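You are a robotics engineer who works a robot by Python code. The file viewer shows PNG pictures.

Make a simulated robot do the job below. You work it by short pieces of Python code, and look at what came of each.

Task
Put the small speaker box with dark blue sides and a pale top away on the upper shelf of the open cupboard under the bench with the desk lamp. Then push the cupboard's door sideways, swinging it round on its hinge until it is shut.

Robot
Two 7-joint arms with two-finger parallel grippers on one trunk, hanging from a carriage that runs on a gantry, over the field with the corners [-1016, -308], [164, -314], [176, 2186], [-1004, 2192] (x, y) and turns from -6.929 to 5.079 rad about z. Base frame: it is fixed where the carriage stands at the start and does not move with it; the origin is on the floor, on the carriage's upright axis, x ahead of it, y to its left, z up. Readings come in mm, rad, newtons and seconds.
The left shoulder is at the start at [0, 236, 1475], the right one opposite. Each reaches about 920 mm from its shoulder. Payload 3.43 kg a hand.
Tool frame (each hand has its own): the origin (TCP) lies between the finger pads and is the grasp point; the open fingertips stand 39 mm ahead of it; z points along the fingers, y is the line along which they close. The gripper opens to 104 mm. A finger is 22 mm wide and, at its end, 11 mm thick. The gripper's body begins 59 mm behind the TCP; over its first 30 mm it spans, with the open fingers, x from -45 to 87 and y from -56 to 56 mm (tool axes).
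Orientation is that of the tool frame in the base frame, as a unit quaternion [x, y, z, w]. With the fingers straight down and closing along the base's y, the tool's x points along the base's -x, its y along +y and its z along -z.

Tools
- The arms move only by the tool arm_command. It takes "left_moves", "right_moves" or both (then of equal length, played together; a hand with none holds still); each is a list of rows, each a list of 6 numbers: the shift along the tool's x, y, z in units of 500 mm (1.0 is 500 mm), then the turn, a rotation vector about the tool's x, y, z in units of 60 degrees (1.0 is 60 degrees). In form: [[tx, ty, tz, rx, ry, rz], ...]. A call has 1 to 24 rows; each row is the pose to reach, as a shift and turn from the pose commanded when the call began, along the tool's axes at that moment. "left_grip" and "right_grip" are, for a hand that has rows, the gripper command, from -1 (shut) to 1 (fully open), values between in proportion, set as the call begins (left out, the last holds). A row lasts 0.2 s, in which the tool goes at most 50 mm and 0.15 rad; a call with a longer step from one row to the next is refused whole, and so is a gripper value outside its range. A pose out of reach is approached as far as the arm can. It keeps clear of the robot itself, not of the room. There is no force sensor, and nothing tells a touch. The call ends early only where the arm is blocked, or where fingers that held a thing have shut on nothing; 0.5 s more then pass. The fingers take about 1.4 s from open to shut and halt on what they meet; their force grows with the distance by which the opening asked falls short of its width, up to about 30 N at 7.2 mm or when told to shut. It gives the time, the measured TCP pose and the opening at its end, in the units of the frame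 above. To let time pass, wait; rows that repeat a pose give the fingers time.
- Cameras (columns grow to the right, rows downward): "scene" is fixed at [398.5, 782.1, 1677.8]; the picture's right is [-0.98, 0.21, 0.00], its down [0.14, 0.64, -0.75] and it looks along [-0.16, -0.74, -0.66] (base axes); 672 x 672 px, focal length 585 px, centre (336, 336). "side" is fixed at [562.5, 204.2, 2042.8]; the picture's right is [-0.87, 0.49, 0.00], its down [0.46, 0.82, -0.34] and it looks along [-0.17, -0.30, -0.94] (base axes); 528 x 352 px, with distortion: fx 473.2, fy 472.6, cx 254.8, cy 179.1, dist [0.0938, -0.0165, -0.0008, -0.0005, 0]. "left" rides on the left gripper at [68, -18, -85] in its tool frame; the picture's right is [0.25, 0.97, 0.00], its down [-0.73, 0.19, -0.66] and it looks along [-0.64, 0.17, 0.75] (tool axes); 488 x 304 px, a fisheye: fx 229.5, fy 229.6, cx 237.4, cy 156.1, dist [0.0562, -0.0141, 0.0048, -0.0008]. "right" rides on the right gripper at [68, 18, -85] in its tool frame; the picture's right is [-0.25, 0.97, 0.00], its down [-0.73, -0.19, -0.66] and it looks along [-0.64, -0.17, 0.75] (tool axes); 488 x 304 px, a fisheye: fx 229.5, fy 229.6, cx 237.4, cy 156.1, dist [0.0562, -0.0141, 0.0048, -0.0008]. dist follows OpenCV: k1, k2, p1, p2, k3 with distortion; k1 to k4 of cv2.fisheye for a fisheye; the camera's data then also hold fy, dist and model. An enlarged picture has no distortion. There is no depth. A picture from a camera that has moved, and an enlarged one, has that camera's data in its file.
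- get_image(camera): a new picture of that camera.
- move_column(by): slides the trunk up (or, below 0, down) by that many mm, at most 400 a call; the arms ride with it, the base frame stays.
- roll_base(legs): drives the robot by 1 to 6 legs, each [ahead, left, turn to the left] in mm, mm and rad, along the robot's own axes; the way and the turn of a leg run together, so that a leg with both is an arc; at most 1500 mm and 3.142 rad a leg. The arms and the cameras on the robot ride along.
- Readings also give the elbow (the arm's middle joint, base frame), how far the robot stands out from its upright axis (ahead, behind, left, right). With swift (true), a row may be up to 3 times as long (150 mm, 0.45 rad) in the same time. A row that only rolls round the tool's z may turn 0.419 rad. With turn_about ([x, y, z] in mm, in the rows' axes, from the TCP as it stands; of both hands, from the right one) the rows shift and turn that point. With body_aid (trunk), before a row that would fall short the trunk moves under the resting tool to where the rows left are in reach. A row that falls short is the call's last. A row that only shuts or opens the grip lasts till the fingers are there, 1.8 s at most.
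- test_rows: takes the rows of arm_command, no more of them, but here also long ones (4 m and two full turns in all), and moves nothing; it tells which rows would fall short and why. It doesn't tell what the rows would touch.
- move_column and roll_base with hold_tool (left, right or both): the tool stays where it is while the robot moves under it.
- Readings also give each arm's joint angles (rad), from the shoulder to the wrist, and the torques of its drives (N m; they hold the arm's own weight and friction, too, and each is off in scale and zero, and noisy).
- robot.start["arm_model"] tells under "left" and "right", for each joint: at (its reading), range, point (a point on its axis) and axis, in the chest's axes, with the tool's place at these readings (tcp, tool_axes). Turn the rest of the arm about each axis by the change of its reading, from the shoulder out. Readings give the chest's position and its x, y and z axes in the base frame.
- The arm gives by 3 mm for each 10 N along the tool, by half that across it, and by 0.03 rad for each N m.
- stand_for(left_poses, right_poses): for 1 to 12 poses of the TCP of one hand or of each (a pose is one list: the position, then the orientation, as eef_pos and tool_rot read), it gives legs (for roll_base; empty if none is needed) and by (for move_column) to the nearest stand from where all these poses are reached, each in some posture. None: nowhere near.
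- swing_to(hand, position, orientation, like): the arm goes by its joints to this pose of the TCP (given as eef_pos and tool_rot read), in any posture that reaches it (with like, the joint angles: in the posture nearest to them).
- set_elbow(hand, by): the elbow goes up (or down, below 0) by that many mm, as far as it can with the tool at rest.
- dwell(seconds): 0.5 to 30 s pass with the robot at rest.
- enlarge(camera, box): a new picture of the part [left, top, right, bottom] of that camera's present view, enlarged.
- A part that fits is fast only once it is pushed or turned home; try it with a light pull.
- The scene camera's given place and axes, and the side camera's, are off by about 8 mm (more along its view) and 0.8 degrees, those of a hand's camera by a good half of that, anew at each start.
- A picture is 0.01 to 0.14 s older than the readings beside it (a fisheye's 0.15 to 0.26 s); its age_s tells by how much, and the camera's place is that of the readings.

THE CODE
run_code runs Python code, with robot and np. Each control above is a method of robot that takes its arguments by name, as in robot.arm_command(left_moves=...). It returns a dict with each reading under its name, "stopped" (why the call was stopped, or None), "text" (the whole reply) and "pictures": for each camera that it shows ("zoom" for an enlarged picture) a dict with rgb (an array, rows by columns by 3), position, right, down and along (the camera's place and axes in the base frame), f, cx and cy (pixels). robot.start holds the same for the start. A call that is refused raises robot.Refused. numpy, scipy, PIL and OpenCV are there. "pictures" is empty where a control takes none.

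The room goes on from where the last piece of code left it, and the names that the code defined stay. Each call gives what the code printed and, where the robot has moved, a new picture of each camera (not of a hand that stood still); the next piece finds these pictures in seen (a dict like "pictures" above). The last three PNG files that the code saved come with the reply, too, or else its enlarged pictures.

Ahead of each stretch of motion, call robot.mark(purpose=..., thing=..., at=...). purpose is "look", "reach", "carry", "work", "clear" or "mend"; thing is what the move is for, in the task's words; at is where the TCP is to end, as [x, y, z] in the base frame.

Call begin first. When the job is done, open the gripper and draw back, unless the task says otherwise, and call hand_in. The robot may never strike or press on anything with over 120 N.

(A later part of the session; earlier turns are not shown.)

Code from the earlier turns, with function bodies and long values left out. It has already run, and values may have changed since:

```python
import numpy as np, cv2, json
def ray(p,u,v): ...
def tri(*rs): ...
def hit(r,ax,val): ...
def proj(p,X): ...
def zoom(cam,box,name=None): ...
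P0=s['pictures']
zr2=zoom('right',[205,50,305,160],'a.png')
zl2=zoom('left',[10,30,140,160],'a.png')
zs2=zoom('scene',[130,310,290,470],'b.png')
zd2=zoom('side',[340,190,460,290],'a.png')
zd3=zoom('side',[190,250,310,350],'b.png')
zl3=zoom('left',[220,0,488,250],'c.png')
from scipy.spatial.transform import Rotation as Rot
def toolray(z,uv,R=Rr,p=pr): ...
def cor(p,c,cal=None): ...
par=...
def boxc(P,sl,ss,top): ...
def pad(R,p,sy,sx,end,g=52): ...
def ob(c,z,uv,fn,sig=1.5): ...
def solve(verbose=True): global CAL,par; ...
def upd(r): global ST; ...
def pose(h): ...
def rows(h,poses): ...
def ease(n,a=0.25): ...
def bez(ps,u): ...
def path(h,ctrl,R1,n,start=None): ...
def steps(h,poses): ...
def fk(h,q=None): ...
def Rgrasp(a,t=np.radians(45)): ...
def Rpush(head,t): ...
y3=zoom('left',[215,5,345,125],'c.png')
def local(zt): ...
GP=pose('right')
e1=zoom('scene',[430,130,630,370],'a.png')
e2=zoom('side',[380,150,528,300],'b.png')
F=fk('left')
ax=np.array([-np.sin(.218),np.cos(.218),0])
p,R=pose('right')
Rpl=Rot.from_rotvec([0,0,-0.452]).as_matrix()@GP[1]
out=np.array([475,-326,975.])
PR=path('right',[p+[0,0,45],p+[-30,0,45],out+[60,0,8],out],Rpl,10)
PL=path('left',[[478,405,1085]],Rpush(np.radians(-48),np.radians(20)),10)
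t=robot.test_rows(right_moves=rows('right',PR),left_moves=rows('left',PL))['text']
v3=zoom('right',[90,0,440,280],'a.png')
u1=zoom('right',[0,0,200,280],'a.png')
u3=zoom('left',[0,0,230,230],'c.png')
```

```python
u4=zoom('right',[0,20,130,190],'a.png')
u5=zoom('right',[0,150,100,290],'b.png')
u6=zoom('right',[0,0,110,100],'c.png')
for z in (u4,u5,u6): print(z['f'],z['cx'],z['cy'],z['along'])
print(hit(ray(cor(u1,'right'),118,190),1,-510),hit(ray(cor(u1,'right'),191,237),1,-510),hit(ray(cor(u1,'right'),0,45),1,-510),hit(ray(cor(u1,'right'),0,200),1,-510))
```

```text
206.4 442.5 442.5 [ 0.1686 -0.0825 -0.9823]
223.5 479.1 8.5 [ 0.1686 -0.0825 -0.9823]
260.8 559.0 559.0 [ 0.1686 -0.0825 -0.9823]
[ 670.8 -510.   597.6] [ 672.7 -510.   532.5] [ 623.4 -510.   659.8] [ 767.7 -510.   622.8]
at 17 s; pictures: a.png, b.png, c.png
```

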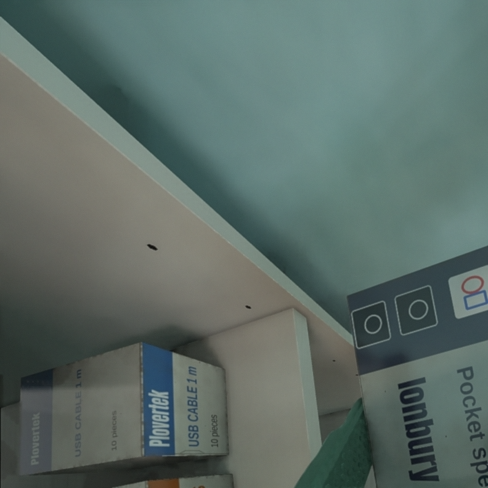

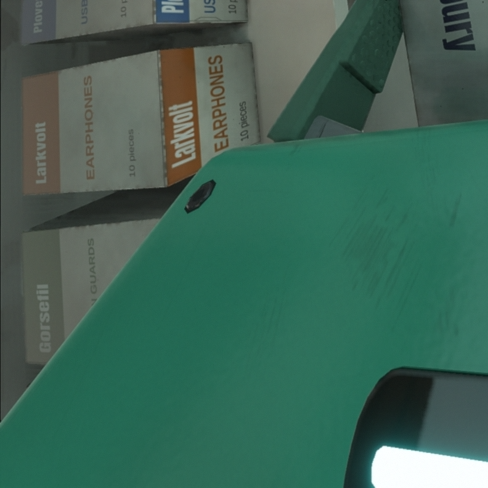

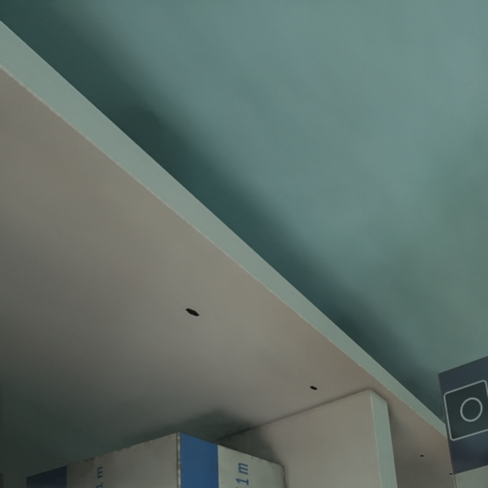

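```python
par.update(b1x=732,b1y=-465,b2x=735,b2y=-365,o1x=734,o1y=-343,o2x=734,o2y=-243,cH=62,phx=671,phz=533)
ob('right',u4,(294,308),lambda P:np.array([P['shx'],P['ylo'],P['shz']]),1)
for k,top,uv,z2,uv2 in [('b1',0,(180,334),u4,(224,368)),('b2',0,(282,316),u4,(229,455)),('b1',1,(181,368),u4,(141,342)),('b2',1,(289,349),u4,(144,456)),
    ('o1',0,(306,309),u5,(250,43)),('o1',1,(311,342),u5,(159,50)),('o2',1,(424,319),u5,(166,187))]:
    fn=lambda P,k=k,top=top:np.array([P[k+'x'],P[k+'y'],P['shz']+top*P['cH']])
    ob('right',zr2,uv,fn,2);ob('right',z2,uv2,fn,1)
    print(k,top,tri(ray(cor(zr2,'right'),*uv),ray(cor(z2,'right'),*uv2)))
for i,uv in enumerate([(316,283),(288,299),(256,319),(218,342)]): ob('left',zl2,uv,lambda P,i=i:np.array([P['phx'],P['ylo'],P['phz']+64*i]),1.5)
for i,uv in enumerate([(248,307),(152,247)]): ob('right',u4,uv,lambda P,i=i:np.array([P['phx'],P['ylo'],P['phz']+64*i]),1)
ob('right',v3,(68,82),lambda P:np.array([P['ex'],P['ey'],P['bz']]),2)
solve()
for uv in [(294,308),(309,455)]: print('edge',hit(ray(cor(u4,'right'),*uv),2,par['shz']))
print(hit(ray(cor(u1,'right'),237,352),2,par['shz']))
for uv in [(0,53),(250,270)]: print('side front',hit(ray(cor(u4,'right'),*uv),1,par['ylo']))
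print('door hinge bottom outer',tri(ray(cor(u3,'left'),353,291),ray(cor(P0['scene'],'scene'),200,622.5)))
```

```text
b1 0 (array([ 728.8, -463.9,  519.8]), [1.4, 1.4])
b2 0 (array([ 734.3, -364.7,  518.5]), [2.3, 2.3])
b1 1 (array([ 727.8, -462.5,  578.9]), [1.9, 1.9])
b2 1 (array([ 731.4, -363.5,  579.1]), [2.0, 2.0])
o1 0 (array([ 730.5, -342.1,  521.1]), [1.7, 1.7])
o1 1 (array([ 728.5, -343. ,  579.6]), [2.4, 2.4])
o2 1 (array([ 728.2, -244.7,  580.4]), [2.1, 2.1])
scene [-1.8 -1.7  0.4] [ 0.29 -0.03  0.11]
side [-1.3 -3.8 -1.6] [0.22 0.04 0.27]
left [-0.2  4.1  8.6] [ 0.28 -0.48  0.52]
right [-3.1  2.1 15.2] [ 0.03 -0.31 -0.09]
{'pw': (10.6, 0.1), 'pz0': (-29.6, 0.8), 'pz1': (39.0, 0.6), 'bx': (659.2, 0.6), 'by': (-340.0, 0.5), 'bz': (901.0, 1.0), 'bh': (38.4, 0.6), 'bl': (149.0, 0.6), 'bw': (93.5, 0.5), 'ba': (0.454, 0.0), 'shz': (518.9, 1.4), 'shx': (631.7, 1.5), 'ylo': (-506.7, 1.2), 'yhi': (52.0, 1.5), 'ch': (39.7, 2.0), 'fx': (617.8, 3.0), 'flz': (171.6, 7.3), 'ex': (572.3, 1.1), 'ey': (-532.7, 1.4), 'g1x': (734.0, 2.2), 'g1y': (-221.8, 1.4), 'g2x': (729.9, 2.1), 'g2y': (-122.2, 1.4), 'p1x': (729.8, 2.1), 'p1y': (-87.8, 1.3), 'hx': (56.0, 3.5), 'hy': (156.0, 4.6), 'hz1': (826.1, 6.5), 'hz0': (656.1, 7.8), 'dx': (8.7, 3.7), 'dy': (121.8, 4.7), 'dz': (862.8, 6.1), 'ix': (7.0, 3.7), 'iy': (105.4, 4.8), 'b1x': (729.9, 1.9), 'b1y': (-462.4, 1.3), 'b2x': (733.7, 2.0), 'b2y': (-362.5, 1.0), 'o1x': (732.2, 2.0), 'o1y': (-341.1, 0.9), 'o2x': (732.0, 2.2), 'o2y': (-241.9, 1.1), 'cH': (58.8, 0.7), 'phx': (668.2, 1.5), 'phz': (535.1, 1.1)}
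rms 0.6992046905464357 [(8, 'right', array([341., 409.]), array([1. , 2.6])), (17, 'left', array([117., 461.]), array([-2.8,  0. ])), (56, 'right', array([115.,  97.]), array([0.8, 1.9])), (72, 'right', array([479., 197.]), array([ 0.1, -2.1])), (74, 'right', array([375., 151.]), array([ 0.3, -2.2])), (85, 'right', array([294., 308.]), array([-2.3, -0.4]))]
edge [ 628.9 -505.4  518.9]
edge [ 631.8 -344.6  518.9]
[ 633.6 -342.9  518.9]
side front [ 618.5 -506.7  660.7]
side front [ 626.5 -506.7  563.9]
door hinge bottom outer (array([605.3,  62.9, 133.9]), [3.5, 3.5])
at 17 s; pictures: none, as the robot has not moved
```

```python
p,R=pose('right')
PR=path('right',[[510,-326,582],[600,-326,584],[659,-326,579]],Rpl,10)
print(steps('right',PR),[x[0].round() for x in PR])
t=robot.test_rows(right_moves=rows('right',PR))['text'];print(t)
assert 'every row' in t
robot.mark(purpose='carry',thing='speaker box',at=[665,-326,563])
r=upd(robot.arm_command(right_moves=rows('right',PR)))
print(fk('right'))
t1=zoom('right',[30,30,210,270],'a.png')
t2=zoom('right',[90,0,440,280],'b.png')
t3=zoom('scene',[130,320,250,440],'c.png')
```

```text
(np.float64(23.5), 0.001) [array([ 479., -328.,  603.]), array([ 495., -327.,  597.]), array([ 518., -327.,  591.]), array([ 541., -326.,  587.]), array([ 564., -326.,  585.]), array([ 588., -326.,  583.]), array([ 611., -326.,  582.]), array([ 635., -326.,  581.]), array([ 652., -326.,  580.]), array([ 659., -326.,  579.])]
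every row is in reach
stopped None t 19.3
left [476.2, 405.6, 714.2] [0.4, 0.9, -0.071, 0.159] gap 0.0 q [0.686, -0.559, 0.805, 1.67, 1.279, -2.403, -0.487] elbow [142.1, 230.9, 823.4] tq [0.63, 9.58, 16.56, 14.74, 0.28, 0.4, -0.12]
right [658.6, -325.4, 578.8] [0.655, -0.652, 0.272, 0.268] gap 93.7 q [-0.126, 0.106, 0.688, 0.527, 1.808, 1.775, 1.279] elbow [304.5, -215.8, 860.6] tq [-0.42, 16.9, 16.93, 10.48, -1.32, -0.3, 0.02]
chest [149.1, 0.4, 1106.4] [149.2, 0.3, -0.005]
[[ 148. -236. 1209.]
 [ 148. -236. 1106.]
 [ 165. -233.  946.]
 [ 306. -216.  859.]
 [ 412. -203.  793.]
 [ 659. -173.  730.]
 [ 659. -223.  680.]
 [ 660. -324.  578.]]
at 19 s; pictures: scene, right, side, a.png, b.png, c.png
```

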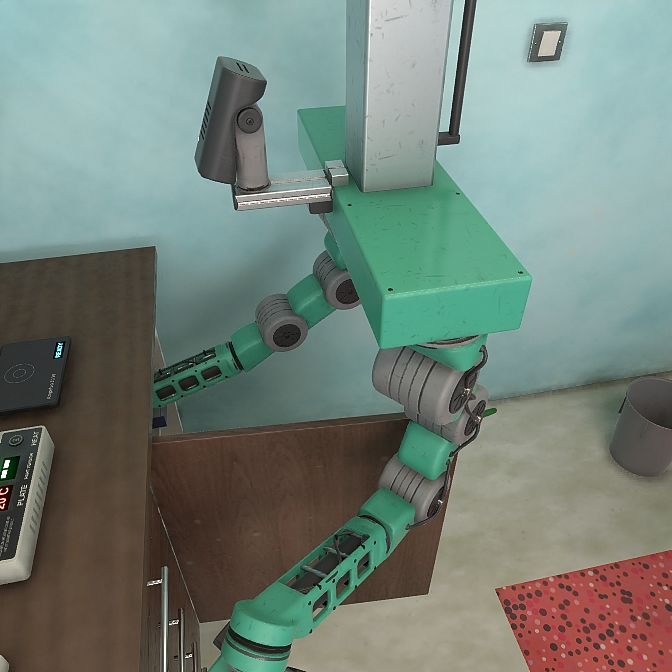

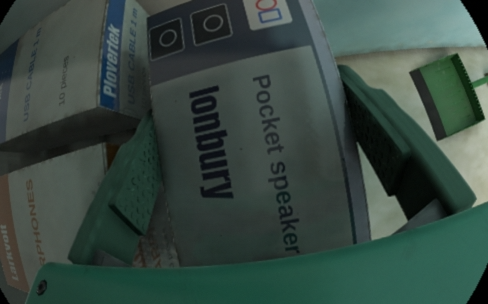

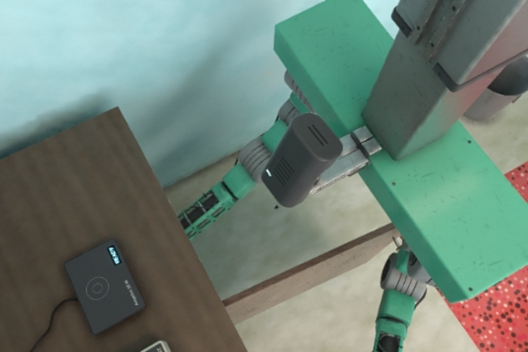

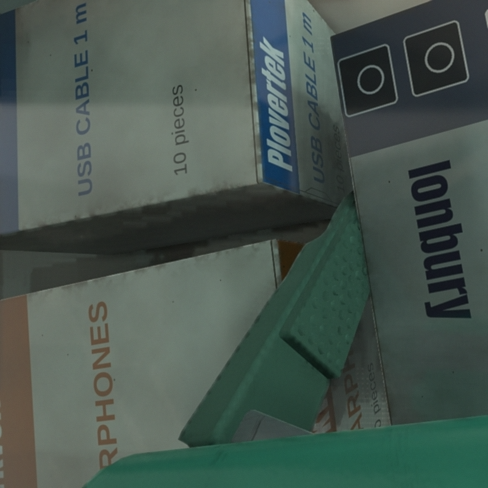

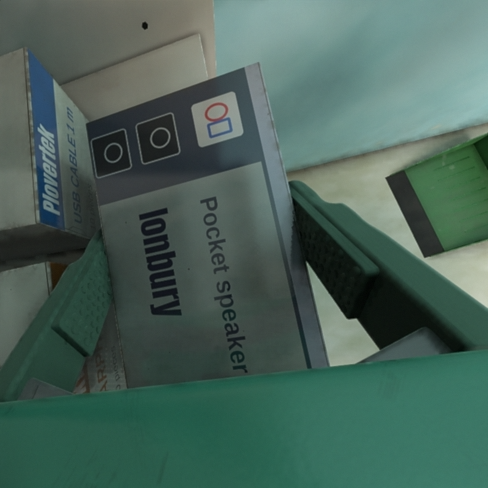

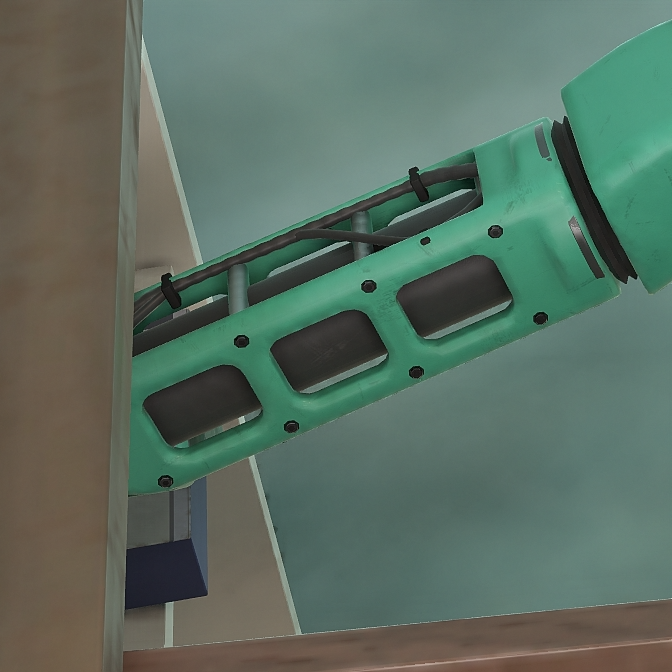

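```python
def cfn(k,top): return lambda P:np.array([P[k+'x'],P[k+'y'],P['shz']+top*P['cH']])
for k,z,uv in [('b2',t1,(259,182)),('o1',t1,(274,239)),('b1',t2,(26,47))]:
    print(k,hit(ray(cor(z,'right'),*uv),2,par['shz']+par['cH']))
    ob('right',z,uv,cfn(k,1),1.5)
print('shelf corner',hit(ray(cor(t2,'right'),199,33),2,par['shz']),tri(ray(cor(t2,'right'),199,33),ray(cor(u4,'right'),294,308)))
ob('right',t2,(199,33),lambda P:np.array([P['shx'],P['ylo'],P['shz']]),1)
ob('right',t2,(145,25),lambda P:np.array([P['phx'],P['ylo'],P['phz']]),1)
solve()
for k,z,uv in [('b2',t1,(259,182)),('o1',t1,(274,239)),('b1',t2,(26,47))]:
    print(k,hit(ray(cor(z,'right'),*uv),2,par['shz']+par['cH']))
print('carcass front',hit(ray(cor(t2,'right'),214,5),1,par['ylo']),hit(ray(cor(t2,'right'),216,70),1,par['ylo']))
p,R=pose('right')
print('box by scene',hit(ray(cor(t3,'scene'),207,595),1,p[1]-16+74.5),hit(ray(cor(t3,'scene'),191,538),1,p[1]-16+74.5),'shelf edge',hit(ray(cor(t3,'scene'),164,640),2,par['shz']))
```

```text
b2 [ 737.  -362.2  577.8]
o1 [ 733.7 -341.   577.8]
b1 [ 730.9 -461.   577.8]
shelf corner [ 633.4 -504.7  518.9] (array([ 632.9, -510. ,  514.6]), [0.1, 0.1])
scene [-0.7 -2.7  0.7] [ 0.23 -0.09  0.12]
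side [-1.3 -3.9 -1.3] [0.21 0.02 0.25]
left [-0.2  3.9  8.7] [ 0.22 -0.44  0.5 ]
right [-3.1  1.9 15.4] [-0.06 -0.3  -0.15]
{'pw': (10.6, 0.1), 'pz0': (-29.4, 0.7), 'pz1': (39.0, 0.6), 'bx': (659.5, 0.7), 'by': (-339.9, 0.5), 'bz': (900.9, 1.0), 'bh': (38.4, 0.5), 'bl': (149.0, 0.6), 'bw': (93.4, 0.5), 'ba': (0.455, 0.0), 'shz': (516.5, 0.8), 'shx': (633.4, 0.7), 'ylo': (-507.9, 0.8), 'yhi': (52.6, 1.4), 'ch': (40.0, 2.0), 'fx': (619.9, 2.6), 'flz': (167.6, 7.1), 'ex': (572.8, 1.2), 'ey': (-532.6, 1.4), 'g1x': (736.4, 1.7), 'g1y': (-221.8, 1.3), 'g2x': (732.1, 1.7), 'g2y': (-121.8, 1.3), 'p1x': (732.0, 1.6), 'p1y': (-87.3, 1.2), 'hx': (56.1, 3.5), 'hy': (155.7, 4.6), 'hz1': (825.8, 6.5), 'hz0': (655.5, 7.8), 'dx': (8.8, 3.7), 'dy': (121.5, 4.8), 'dz': (862.3, 6.1), 'ix': (7.1, 3.7), 'iy': (105.0, 4.8), 'b1x': (732.5, 1.0), 'b1y': (-463.2, 0.9), 'b2x': (737.6, 1.0), 'b2y': (-362.8, 0.7), 'o1x': (735.1, 0.8), 'o1y': (-341.3, 0.7), 'o2x': (735.0, 1.5), 'o2y': (-240.8, 1.0), 'cH': (59.7, 0.6), 'phx': (670.5, 0.8), 'phz': (533.6, 0.8)}
rms 0.7151599884055921 [(8, 'right', array([341., 409.]), array([0.9, 2.4])), (17, 'left', array([117., 461.]), array([-3.1, -0. ])), (72, 'right', array([479., 197.]), array([ 0.1, -1.9])), (74, 'right', array([375., 151.]), array([ 0.3, -2.1])), (85, 'right', array([294., 308.]), array([-1.9,  0.2]))]
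b2 [ 738.3 -362.9  576.2]
o1 [ 735.  -341.4  576.2]
b1 [ 732.1 -462.9  576.2]
carcass front [ 621.  -507.9  528.9] [ 621.7 -507.9  483.3]
box by scene [ 612.6 -266.9  532.8] [ 612.3 -266.9  571.6] shelf edge [ 634.8 -258.8  516.5]
at 19 s; pictures: none, as the robot has not moved
```

```python
PR=path('right',[[667,-326,574],[667,-326,560.5]],Rpl,4)
print(steps('right',PR))
robot.mark(purpose='carry',thing='speaker box',at=[667,-326,561])
r=upd(robot.arm_command(right_moves=rows('right',PR)))
t4=zoom('right',[90,0,440,280],'a.png')
t5=zoom('scene',[130,380,200,450],'b.png')
```

```text
(np.float64(6.5), 0.002)
stopped None t 20.7
left [475.1, 406.5, 714.0] [0.401, 0.9, -0.071, 0.158] gap 0.0 q [0.686, -0.557, 0.805, 1.67, 1.279, -2.402, -0.489] elbow [142.1, 230.9, 823.4] tq [-0.01, 10.31, 16.5, 15.54, 0.12, 0.33, -0.15]
right [670.0, -326.6, 565.4] [-0.652, 0.655, -0.272, -0.27] gap 93.7 q [-0.122, 0.222, 0.585, 0.464, 1.824, 1.728, 1.342] elbow [325.8, -216.8, 865.6] tq [-0.78, 14.11, 13.6, 7.69, 0.0, -0.43, -0.05]
chest [149.0, 0.0, 1106.6] [149.1, 0.3, -0.005]
at 21 s; pictures: scene, right, side, a.png, b.png
```

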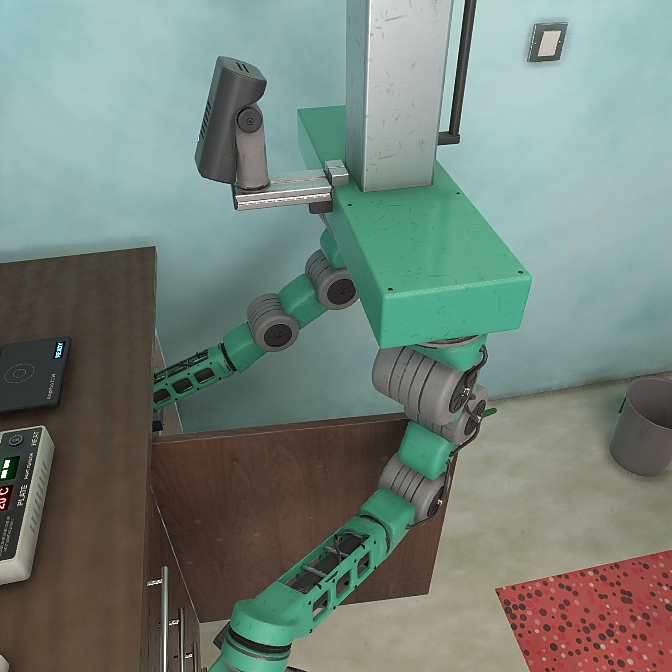

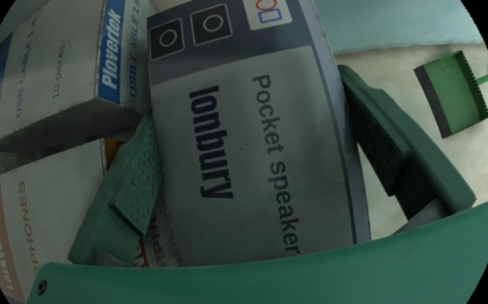

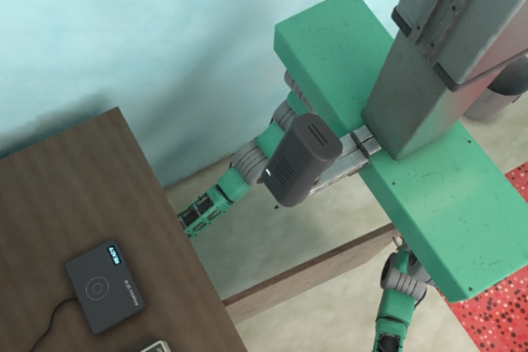

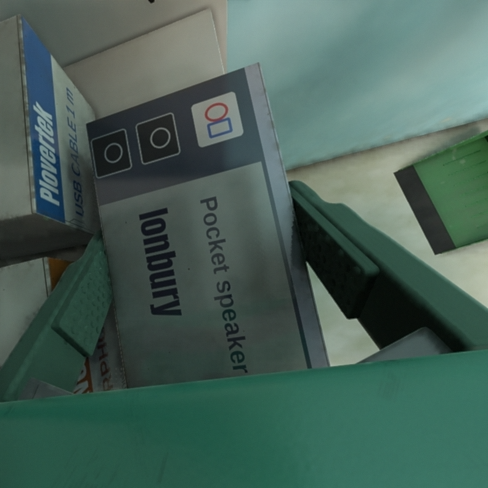

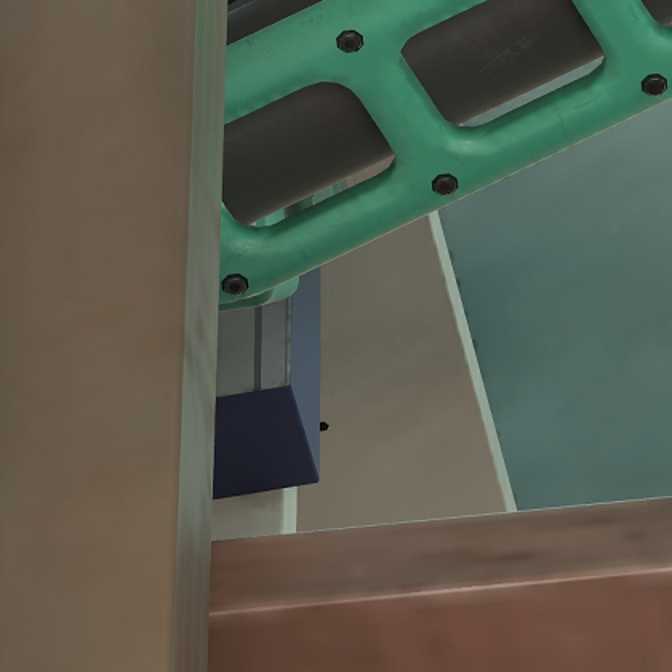

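```python
t6=zoom('right',[70,80,170,200],'a.png')
for zt in (576.5,579.5):
  for k,z,uv in [('b2',t4,(33,211)),('o1',t4,(44,257)),('b1',t4,(19,13))]:
    print(k,hit(ray(cor(z,'right'),*uv),2,zt))
  print('shelf',hit(ray(cor(t4,'right'),209,9),2,zt-60),hit(ray(cor(t4,'right'),224,72),2,zt-60))
p,R=pose('right')
print('box by scene',hit(ray(cor(t5,'scene'),318,482),1,p[1]-16+74.5),hit(ray(cor(t5,'scene'),290,386),1,p[1]-16+74.5),'shelf edge',hit(ray(cor(t5,'scene'),283,500),2,520))
```

```text
b2 [ 740.2 -365.3  576.5]
o1 [ 737.4 -342.8  576.5]
b1 [ 734.2 -467.4  576.5]
shelf [ 634.6 -510.2  516.5] [ 633.7 -460.2  516.5]
b2 [ 737.2 -363.5  579.5]
o1 [ 734.6 -341.8  579.5]
b1 [ 731.5 -461.9  579.5]
shelf [ 635.1 -506.1  519.5] [ 634.2 -457.1  519.5]
box by scene [ 624.8 -268.1  519.1] [ 624.6 -268.1  557.7] shelf edge [ 633.7 -263.   520. ]
at 21 s; pictures: a.png
```

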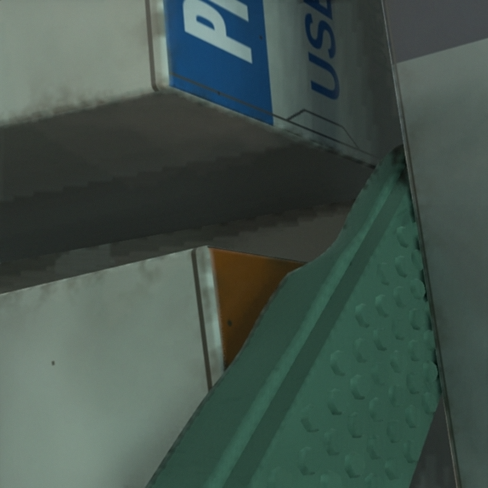

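```python
p,R=pose('right')
robot.mark(purpose='carry',thing='speaker box',at=[668,-326,565])
r=upd(robot.arm_command(right_moves=rows('right',[(p+[1.5,0,4],R)]*2),right_grip=2*101/104-1))
t7=zoom('right',[90,0,440,280],'a.png')
t8=zoom('scene',[130,380,200,450],'b.png')
```

```text
stopped None t 21.5
left [475.5, 406.9, 714.4] [0.4, 0.9, -0.071, 0.159] gap 0.0 q [0.686, -0.559, 0.806, 1.67, 1.281, -2.403, -0.487] elbow [142.1, 230.9, 823.4] tq [0.32, 9.45, 16.33, 15.59, 0.03, 0.45, -0.2]
right [670.4, -325.3, 564.7] [-0.652, 0.654, -0.273, -0.269] gap 100.7 q [-0.122, 0.216, 0.588, 0.468, 1.824, 1.728, 1.342] elbow [325.6, -218.1, 862.1] tq [-0.39, 16.29, 15.05, 9.8, -0.87, -0.24, 0.07]
chest [149.3, 0.2, 1106.3] [149.2, 0.3, -0.003]
at 22 s; pictures: scene, right, side, a.png, b.png
```

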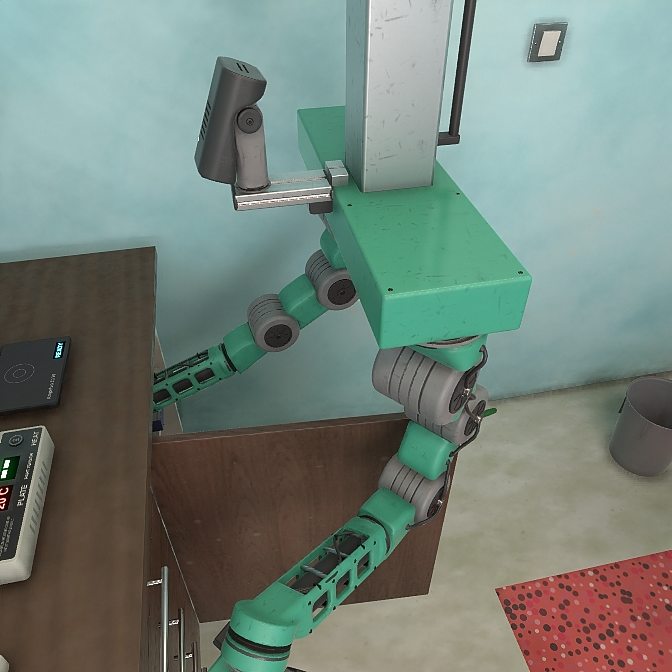

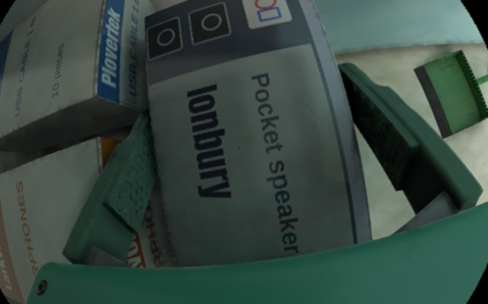

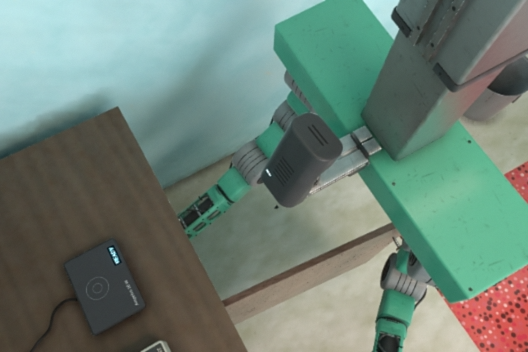

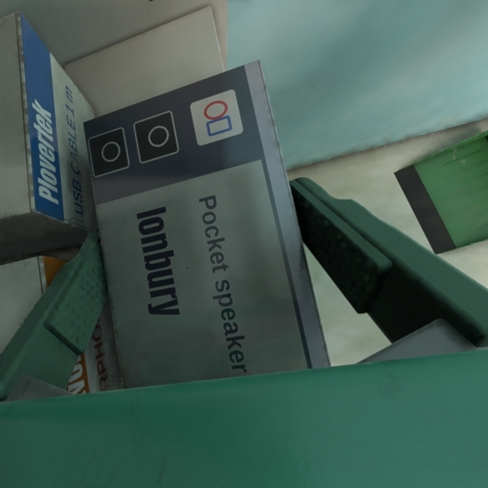

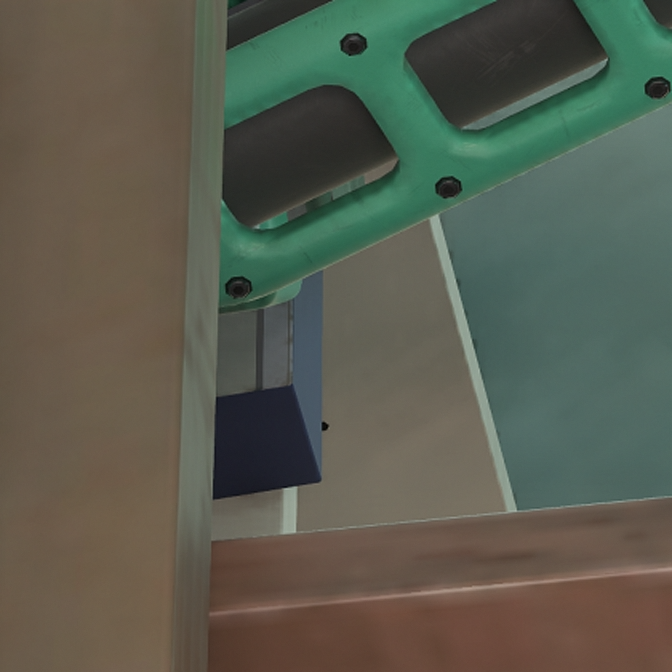

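```python
p,R=pose('right')
tipT=np.array([-10.6,50.35,38.4]);tip=p+R@tipT;print(tip)
keys=[(619,-345,535,0),(619,-344,541,3),(619.5,-343,543,9),(620,-342,543,17),(620.5,-342,543,24),(622,-342,543,29),(626,-342,543,30),(631,-342,543,30),(635,-342,543,30),(636.5,-342,543,30)]
PR=[]
for x,y,z,th in keys:
    Rk=Rot.from_rotvec([0,-np.radians(th),0]).as_matrix()@R
    PR.append((np.array([x,y,z])-Rk@tipT,Rk))
print(steps('right',PR),PR[-1][0],PR[-1][0]+PR[-1][1]@np.array([-10.6,-50.35,38.4]))
t=robot.test_rows(right_moves=rows('right',PR))['text'];print(t)
assert 'every row' in t
robot.mark(purpose='work',thing='speaker box',at=[float(v) for v in PR[-1][0]])
r=upd(robot.arm_command(right_moves=rows('right',PR)))
p,R=pose('right');print(p+R@tipT);print(fk('right'))
t7=zoom('right',[90,0,440,280],'a.png')
t8=zoom('scene',[130,380,200,450],'b.png')
```

```text
[ 620.26071211 -344.98219124  529.76140161]
(np.float64(8.8), 0.14) [ 662.45259785 -322.31780876  598.32735773] [ 723.38931355 -342.04472377  593.89926513]
every row is in reach
stopped None t 23.8
left [475.4, 406.9, 714.3] [0.4, 0.9, -0.071, 0.159] gap 0.0 q [0.686, -0.559, 0.805, 1.67, 1.279, -2.403, -0.489] elbow [142.1, 230.9, 823.4] tq [0.44, 9.99, 16.6, 15.28, 0.07, 0.32, -0.12]
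right [661.3, -324.4, 598.9] [-0.559, 0.703, -0.43, -0.09] gap 100.7 q [-0.145, -0.216, 0.723, 0.909, 1.805, 1.447, 1.772] elbow [224.2, -226.0, 828.2] tq [-0.49, 12.6, 14.73, 10.16, -0.95, -0.51, 0.08]
chest [149.2, 0.2, 1106.4] [149.2, 0.3, -0.005]
[ 635.22371925 -343.72687413  543.50557773]
[[ 148. -236. 1209.]
 [ 148. -236. 1106.]
 [ 114. -241.  948.]
 [ 224. -225.  825.]
 [ 336. -209.  770.]
 [ 587. -174.  730.]
 [ 612. -223.  687.]
 [ 663. -325.  598.]]
at 24 s; pictures: scene, right, side, a.png, b.png
```

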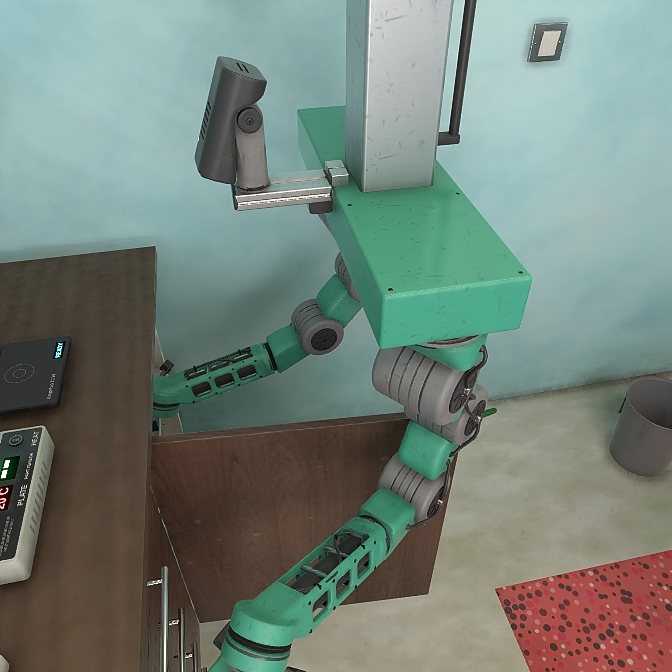

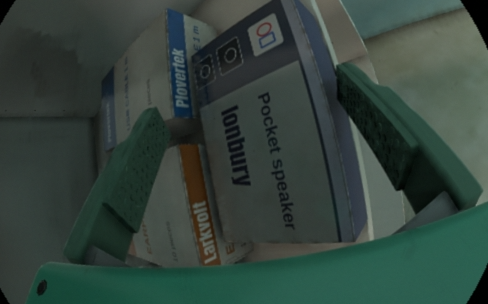

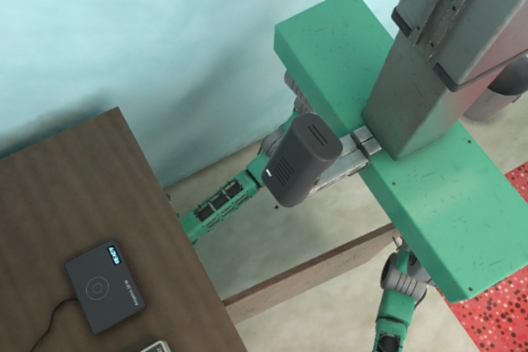

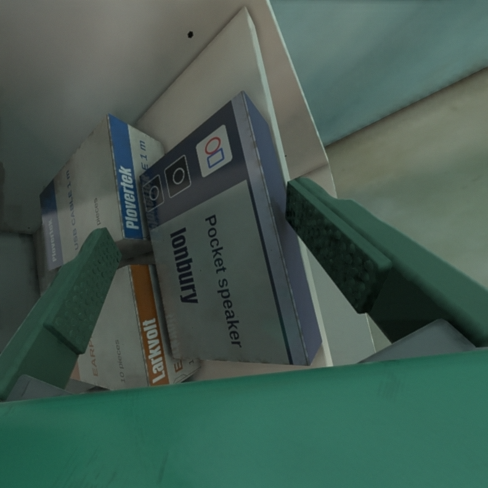

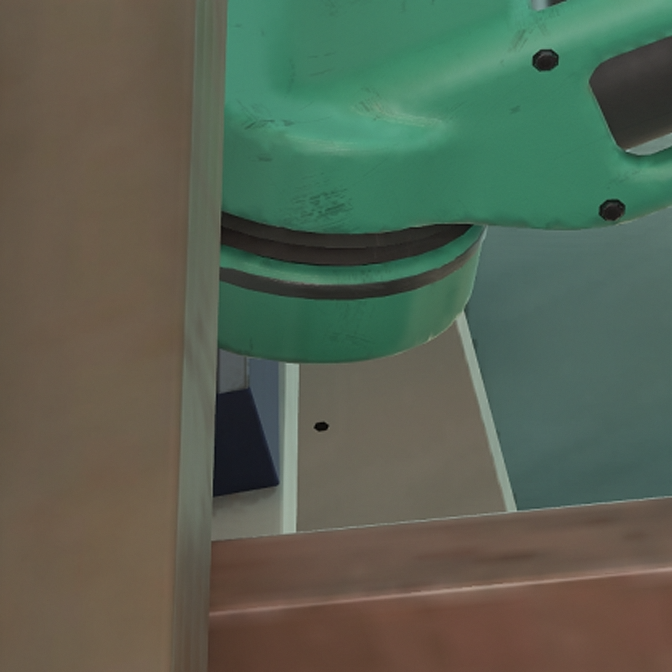

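```python
for k,uv in [('b1',(108,113)),('o1',(131,265))]: print(k,hit(ray(cor(t7,'right'),*uv),2,579))
print('box front',hit(ray(cor(t7,'right'),242,90),2,558),hit(ray(cor(t7,'right'),309,365),2,558),'rear',hit(ray(cor(t7,'right'),141,175),2,558),hit(ray(cor(t7,'right'),172,358),2,558))
p,R=pose('right')
PR=path('right',[[580,-324,603],[470,-340,615],[460,-375,735]],R,10)
print(steps('right',PR),[x[0].round() for x in PR])
t=robot.test_rows(right_moves=rows('right',PR))['text'];print(t)
assert 'every row' in t
robot.mark(purpose='clear',thing='speaker box',at=[460,-375,975])
r=upd(robot.arm_command(right_moves=rows('right',PR)))
assert r['stopped'] is None and np.linalg.norm(pose('right')[0]-[460,-375,735])<10
q1=zoom('right',[60,0,360,270],'a.png')
r=upd(robot.move_column(by=240))
print(fk('right'),fk('left'))
q2=zoom('right',[60,0,400,270],'b.png')
```

```text
b1 [ 732.7 -461.7  579. ]
o1 [ 735.7 -342.   579. ]
box front [ 639.3 -418.2  558. ] [ 637.1 -269.1  558. ] rear [ 730.9 -416.6  558. ] [ 732.4 -267.3  558. ]
(np.float64(34.4), 0.0) [array([ 650., -324.,  600.]), array([ 626., -325.,  601.]), array([ 592., -328.,  606.]), array([ 559., -332.,  614.]), array([ 527., -338.,  627.]), array([ 500., -346.,  646.]), array([ 479., -355.,  671.]), array([ 466., -365.,  701.]), array([ 461., -372.,  725.]), array([ 460., -375.,  735.])]
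every row is in reach
stopped None t 26.2
left [475.5, 407.0, 714.4] [0.4, 0.9, -0.071, 0.159] gap 0.0 q [0.686, -0.576, 0.843, 1.656, 1.286, -2.412, -0.48] elbow [145.7, 228.2, 821.5] tq [0.32, 10.1, 16.49, 15.98, 0.12, 0.39, -0.19]
right [458.4, -374.3, 734.1] [-0.557, 0.704, -0.431, -0.092] gap 100.7 q [-0.063, -1.08, 0.857, 1.908, 1.824, 1.585, 1.45] elbow [3.7, -245.2, 860.2] tq [-0.33, 1.42, 10.74, 11.17, -1.11, -0.52, 0.01]
chest [149.7, -0.7, 1102.6] [149.2, 0.3, -0.005]
stopped None t 32.5
left [475.7, 405.1, 953.4] [0.402, 0.899, -0.072, 0.159] gap 0.0 q [0.686, -0.607, 0.897, 1.625, 1.278, -2.4, -0.49] elbow [143.5, 229.6, 1064.1] tq [0.14, 8.85, 17.15, 14.93, 0.07, 0.43, -0.24]
right [460.2, -375.6, 973.9] [-0.557, 0.703, -0.431, -0.092] gap 100.7 q [-0.061, -1.051, 0.813, 1.936, 1.822, 1.597, 1.431] elbow [9.3, -242.9, 1092.5] tq [-0.41, 0.7, 10.54, 10.96, -0.98, -0.67, 0.02]
chest [148.5, -0.3, 1338.6] [149.2, 0.3, -0.005]
[[ 147. -236. 1441.]
 [ 147. -236. 1339.]
 [   7. -244. 1258.]
 [   6. -244. 1092.]
 [ 130. -237. 1070.]
 [ 383. -223. 1103.]
 [ 408. -273. 1060.]
 [ 459. -375.  972.]] [[ 150.  236. 1441.]
 [ 150.  236. 1339.]
 [  78.  178. 1206.]
 [ 142.  229. 1062.]
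 [ 240.  309. 1067.]
 [ 427.  461. 1153.]
 [ 443.  443. 1088.]
 [ 476.  406.  952.]]
at 33 s; pictures: scene, right, left, side, a.png, b.png
```

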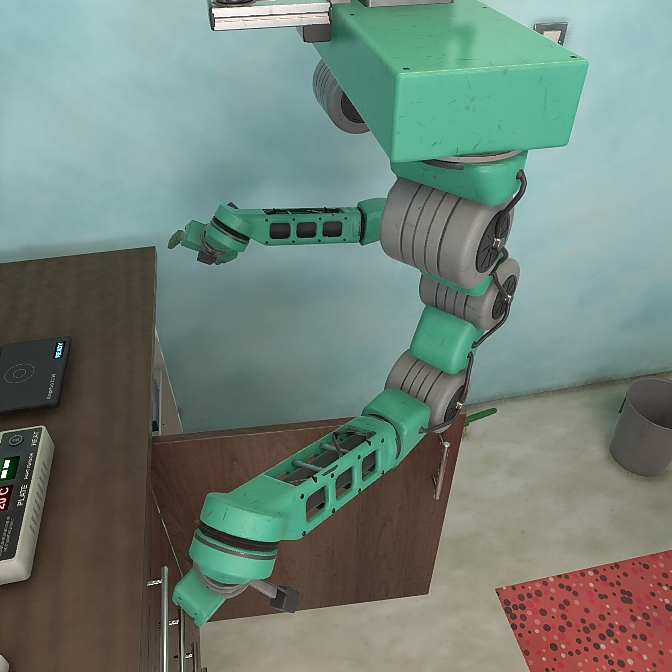

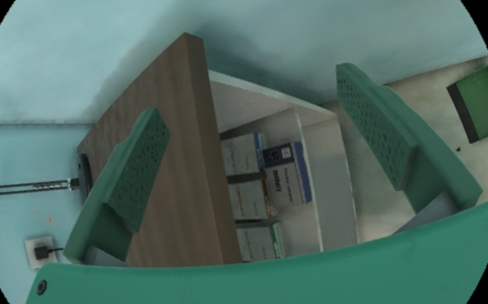

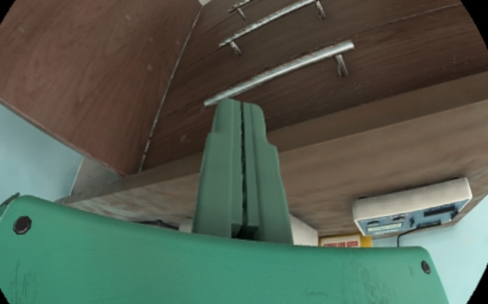

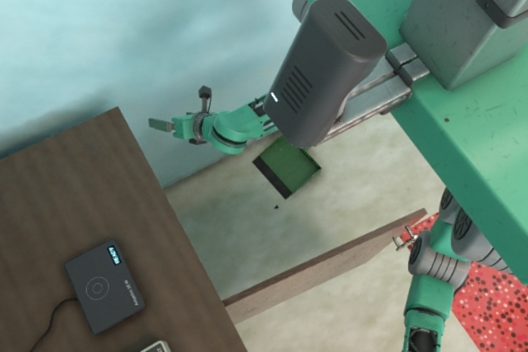

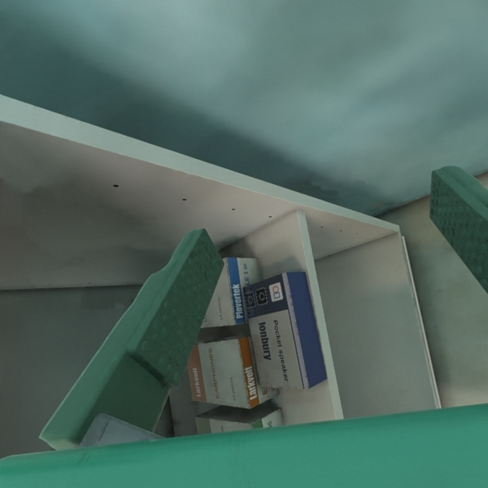

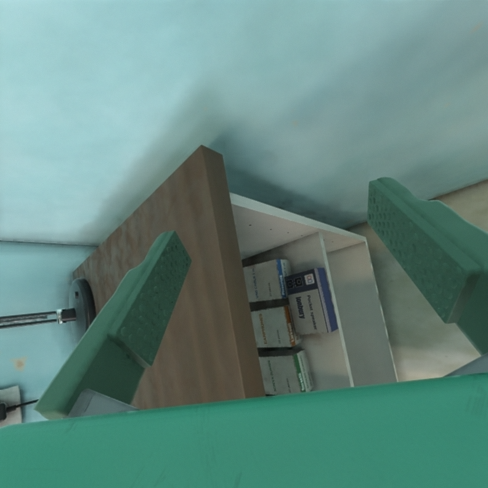

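```python
k1=zoom('left',[0,0,240,210],'a.png')
k2=zoom('left',[100,60,220,190],'b.png')
k3=zoom('right',[190,50,360,170],'c.png')
print('hinge line',[hit(ray(cor(u3,'left'),*uv),1,69) for uv in [(353,291),(320,385),(300,445)]])
print('door outer top',hit(ray(cor(zs2,'scene'),92,563),2,862),hit(ray(cor(zs2,'scene'),671,505),2,862),hit(ray(cor(zd3,'side'),175,203),2,862),hit(ray(cor(zd2,'side'),0,250),2,862))
H=np.array([603,69.])
def doorpose(phi,off=0,r=300):
    u=np.clip(1-phi/95,0,1);f=np.radians(phi)
    d=np.array([-np.sin(f),-np.cos(f),0]);n=np.array([-np.cos(f),np.sin(f),0])
    R=Rpush(np.radians(-68+50*u),np.radians(22+36*u))
    c=np.r_[H,805-35*u]+r*d
    tc=c-R@np.array([0,0,21.5])
    cs=np.array([[sx*10.6,sy*9.5,21.5] for sx in(-1,1) for sy in(-1,1)])
    pen=min((tc+R@k-c)@n for k in cs)
    return tc+(off-pen)*n,R
for phi in (95,80,60,40,20,0):
    p,R=doorpose(phi);print(phi,p.round(),(p-214.5*R[:,2]).round())
p1,R1=doorpose(95,25)
PL=path('left',[p1+[10,90,30],p1],R1,12)
print(steps('left',PL))
print(robot.test_rows(left_moves=rows('left',PL+[doorpose(f) for f in np.linspace(95,0,12)]))['text'])
```

```text
hinge line [array([606.2,  69. , 139.3]), array([602.8,  69. , 538.4]), array([603.7,  69. , 686.2])]
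door outer top [577.1  69.5 862. ] [335.   91.1 862. ] [572.8  72.  862. ] [304.3  95.4 862. ]
95 [302. 116. 825.] [ 272.  190. 1024.]
80 [300.  37. 819.] [ 251.  124. 1008.]
60 [330. -63. 810.] [250.  32. 985.]
40 [ 393. -147.  801.] [279. -55. 958.]
20 [ 478. -202.  791.] [ 333. -123.  928.]
0 [ 577. -225.  781.] [ 404. -169.  895.]
(np.float64(35.6), 0.036)
every row is in reach
at 33 s; pictures: scene, side, a.png, b.png, c.png
```

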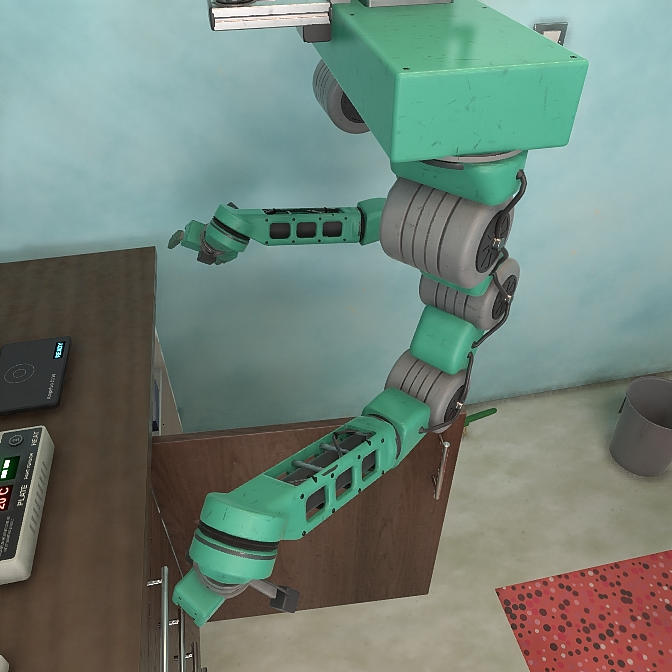

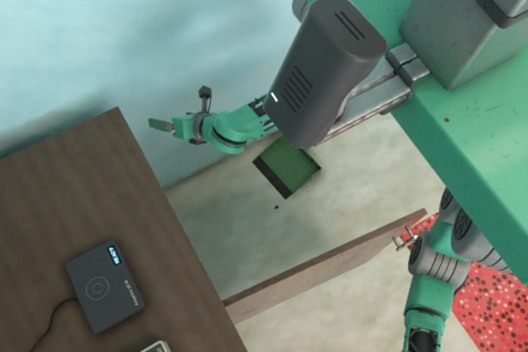

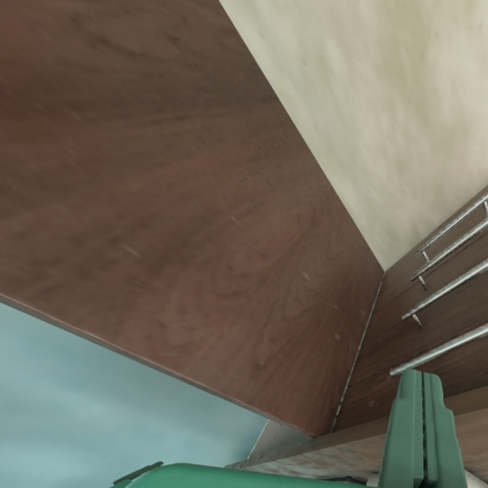

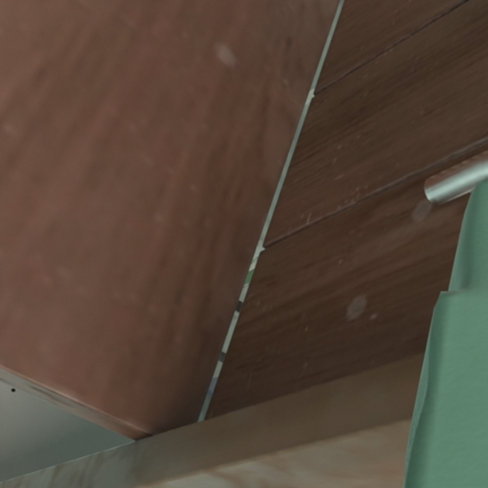

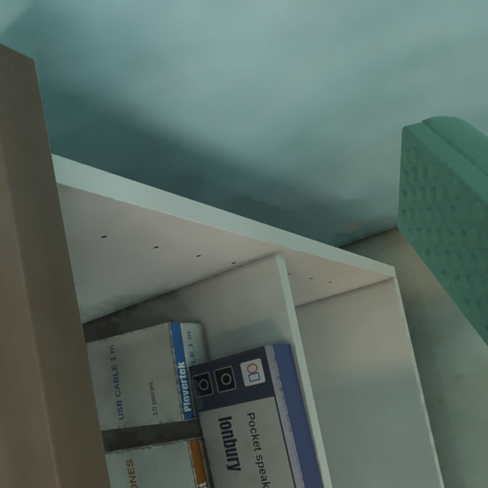

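```python
robot.mark(purpose='reach',thing="cupboard's door",at=[float(v) for v in p1])
r=upd(robot.arm_command(left_moves=rows('left',PL)))
print(fk('left'))
```

```text
stopped None t 35.3
left [305.9, 141.2, 825.1] [0.549, 0.814, -0.106, 0.156] gap 0.0 q [-0.166, -1.168, 0.387, 2.164, 0.75, -1.417, -0.707] elbow [-83.3, 276.0, 1130.5] tq [1.23, -4.52, 6.81, 14.48, 0.21, 0.41, -0.17]
right [460.2, -375.5, 974.1] [-0.557, 0.703, -0.431, -0.092] gap 100.7 q [-0.061, -1.082, 0.86, 1.918, 1.822, 1.595, 1.435] elbow [4.8, -242.6, 1094.0] tq [-0.4, 0.89, 10.5, 11.47, -0.91, -0.65, 0.09]
chest [149.1, -1.7, 1337.3] [149.2, 0.3, -0.005]
[[ 150.  234. 1440.]
 [ 150.  234. 1337.]
 [   4.  259. 1274.]
 [ -82.  274. 1133.]
 [  27.  255. 1073.]
 [ 275.  213. 1026.]
 [ 285.  189.  961.]
 [ 305.  139.  826.]]
at 35 s; pictures: scene, left, side
```

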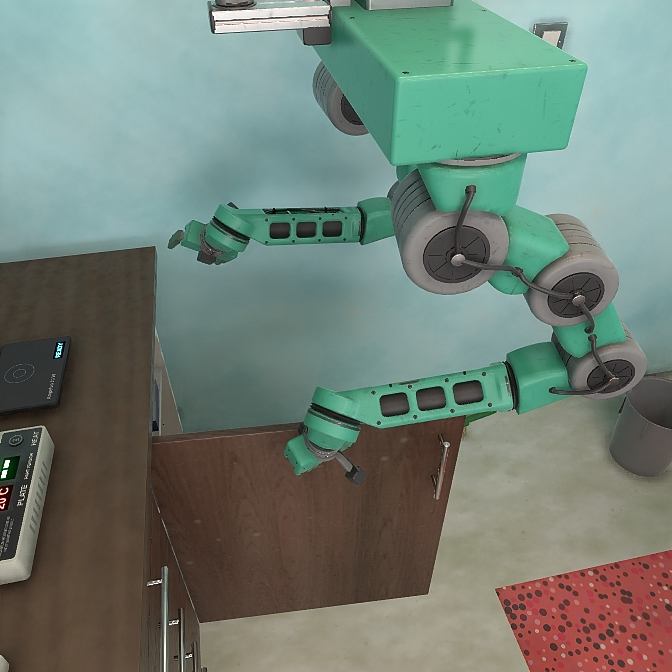

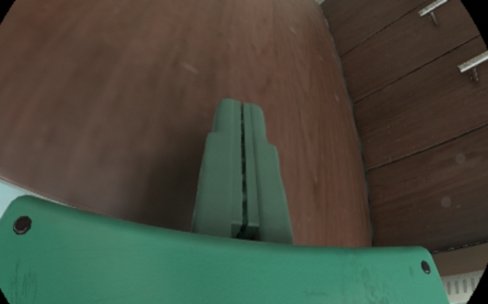

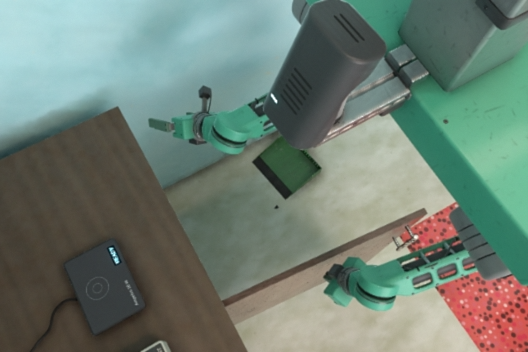

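```python
PL=[]
for u in ease(24,0.25):
    f=99.8+(3.5-99.8)*u
    PL.append(doorpose(95,np.radians(f-95)*300) if f>95 else doorpose(f))
print(steps('left',PL))
t=robot.test_rows(left_moves=rows('left',PL))['text'];print(t)
assert 'every row' in t
robot.mark(purpose='work',thing="cupboard's door",at=[float(v) for v in doorpose(0)[0]])
r=upd(robot.arm_command(left_moves=rows('left',PL)))
print(PL[-1][0]);print(fk('left'))
m1=zoom('right',[190,50,360,170],'a.png')
m2=zoom('scene',[130,300,330,660],'b.png')
```

```text
(np.float64(26.3), 0.056)
every row is in reach
stopped None t 40.7
left [560.0, -223.7, 786.5] [0.15, 0.867, -0.081, 0.468] gap 0.0 q [-1.023, 0.141, 0.194, 0.977, -0.756, -0.81, 1.47] elbow [209.6, 140.4, 1035.8] tq [-0.05, 19.12, 18.12, 16.01, -0.87, 0.1, -0.16]
right [460.1, -375.5, 974.1] [-0.557, 0.703, -0.431, -0.092] gap 100.7 q [-0.061, -1.082, 0.86, 1.918, 1.822, 1.595, 1.435] elbow [4.8, -242.6, 1094.0] tq [-0.45, 1.1, 10.82, 11.16, -0.96, -0.56, -0.01]
chest [149.0, -1.7, 1337.3] [149.2, 0.3, -0.005]
[ 559.54147349 -223.83843471  783.10171653]
[[ 150.  234. 1440.]
 [ 150.  234. 1337.]
 [ 162.  215. 1177.]
 [ 208.  139. 1037.]
 [ 263.   47.  970.]
 [ 391. -164.  904.]
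 [ 446. -184.  866.]
 [ 560. -225.  787.]]
at 41 s; pictures: scene, left, side, a.png, b.png
```

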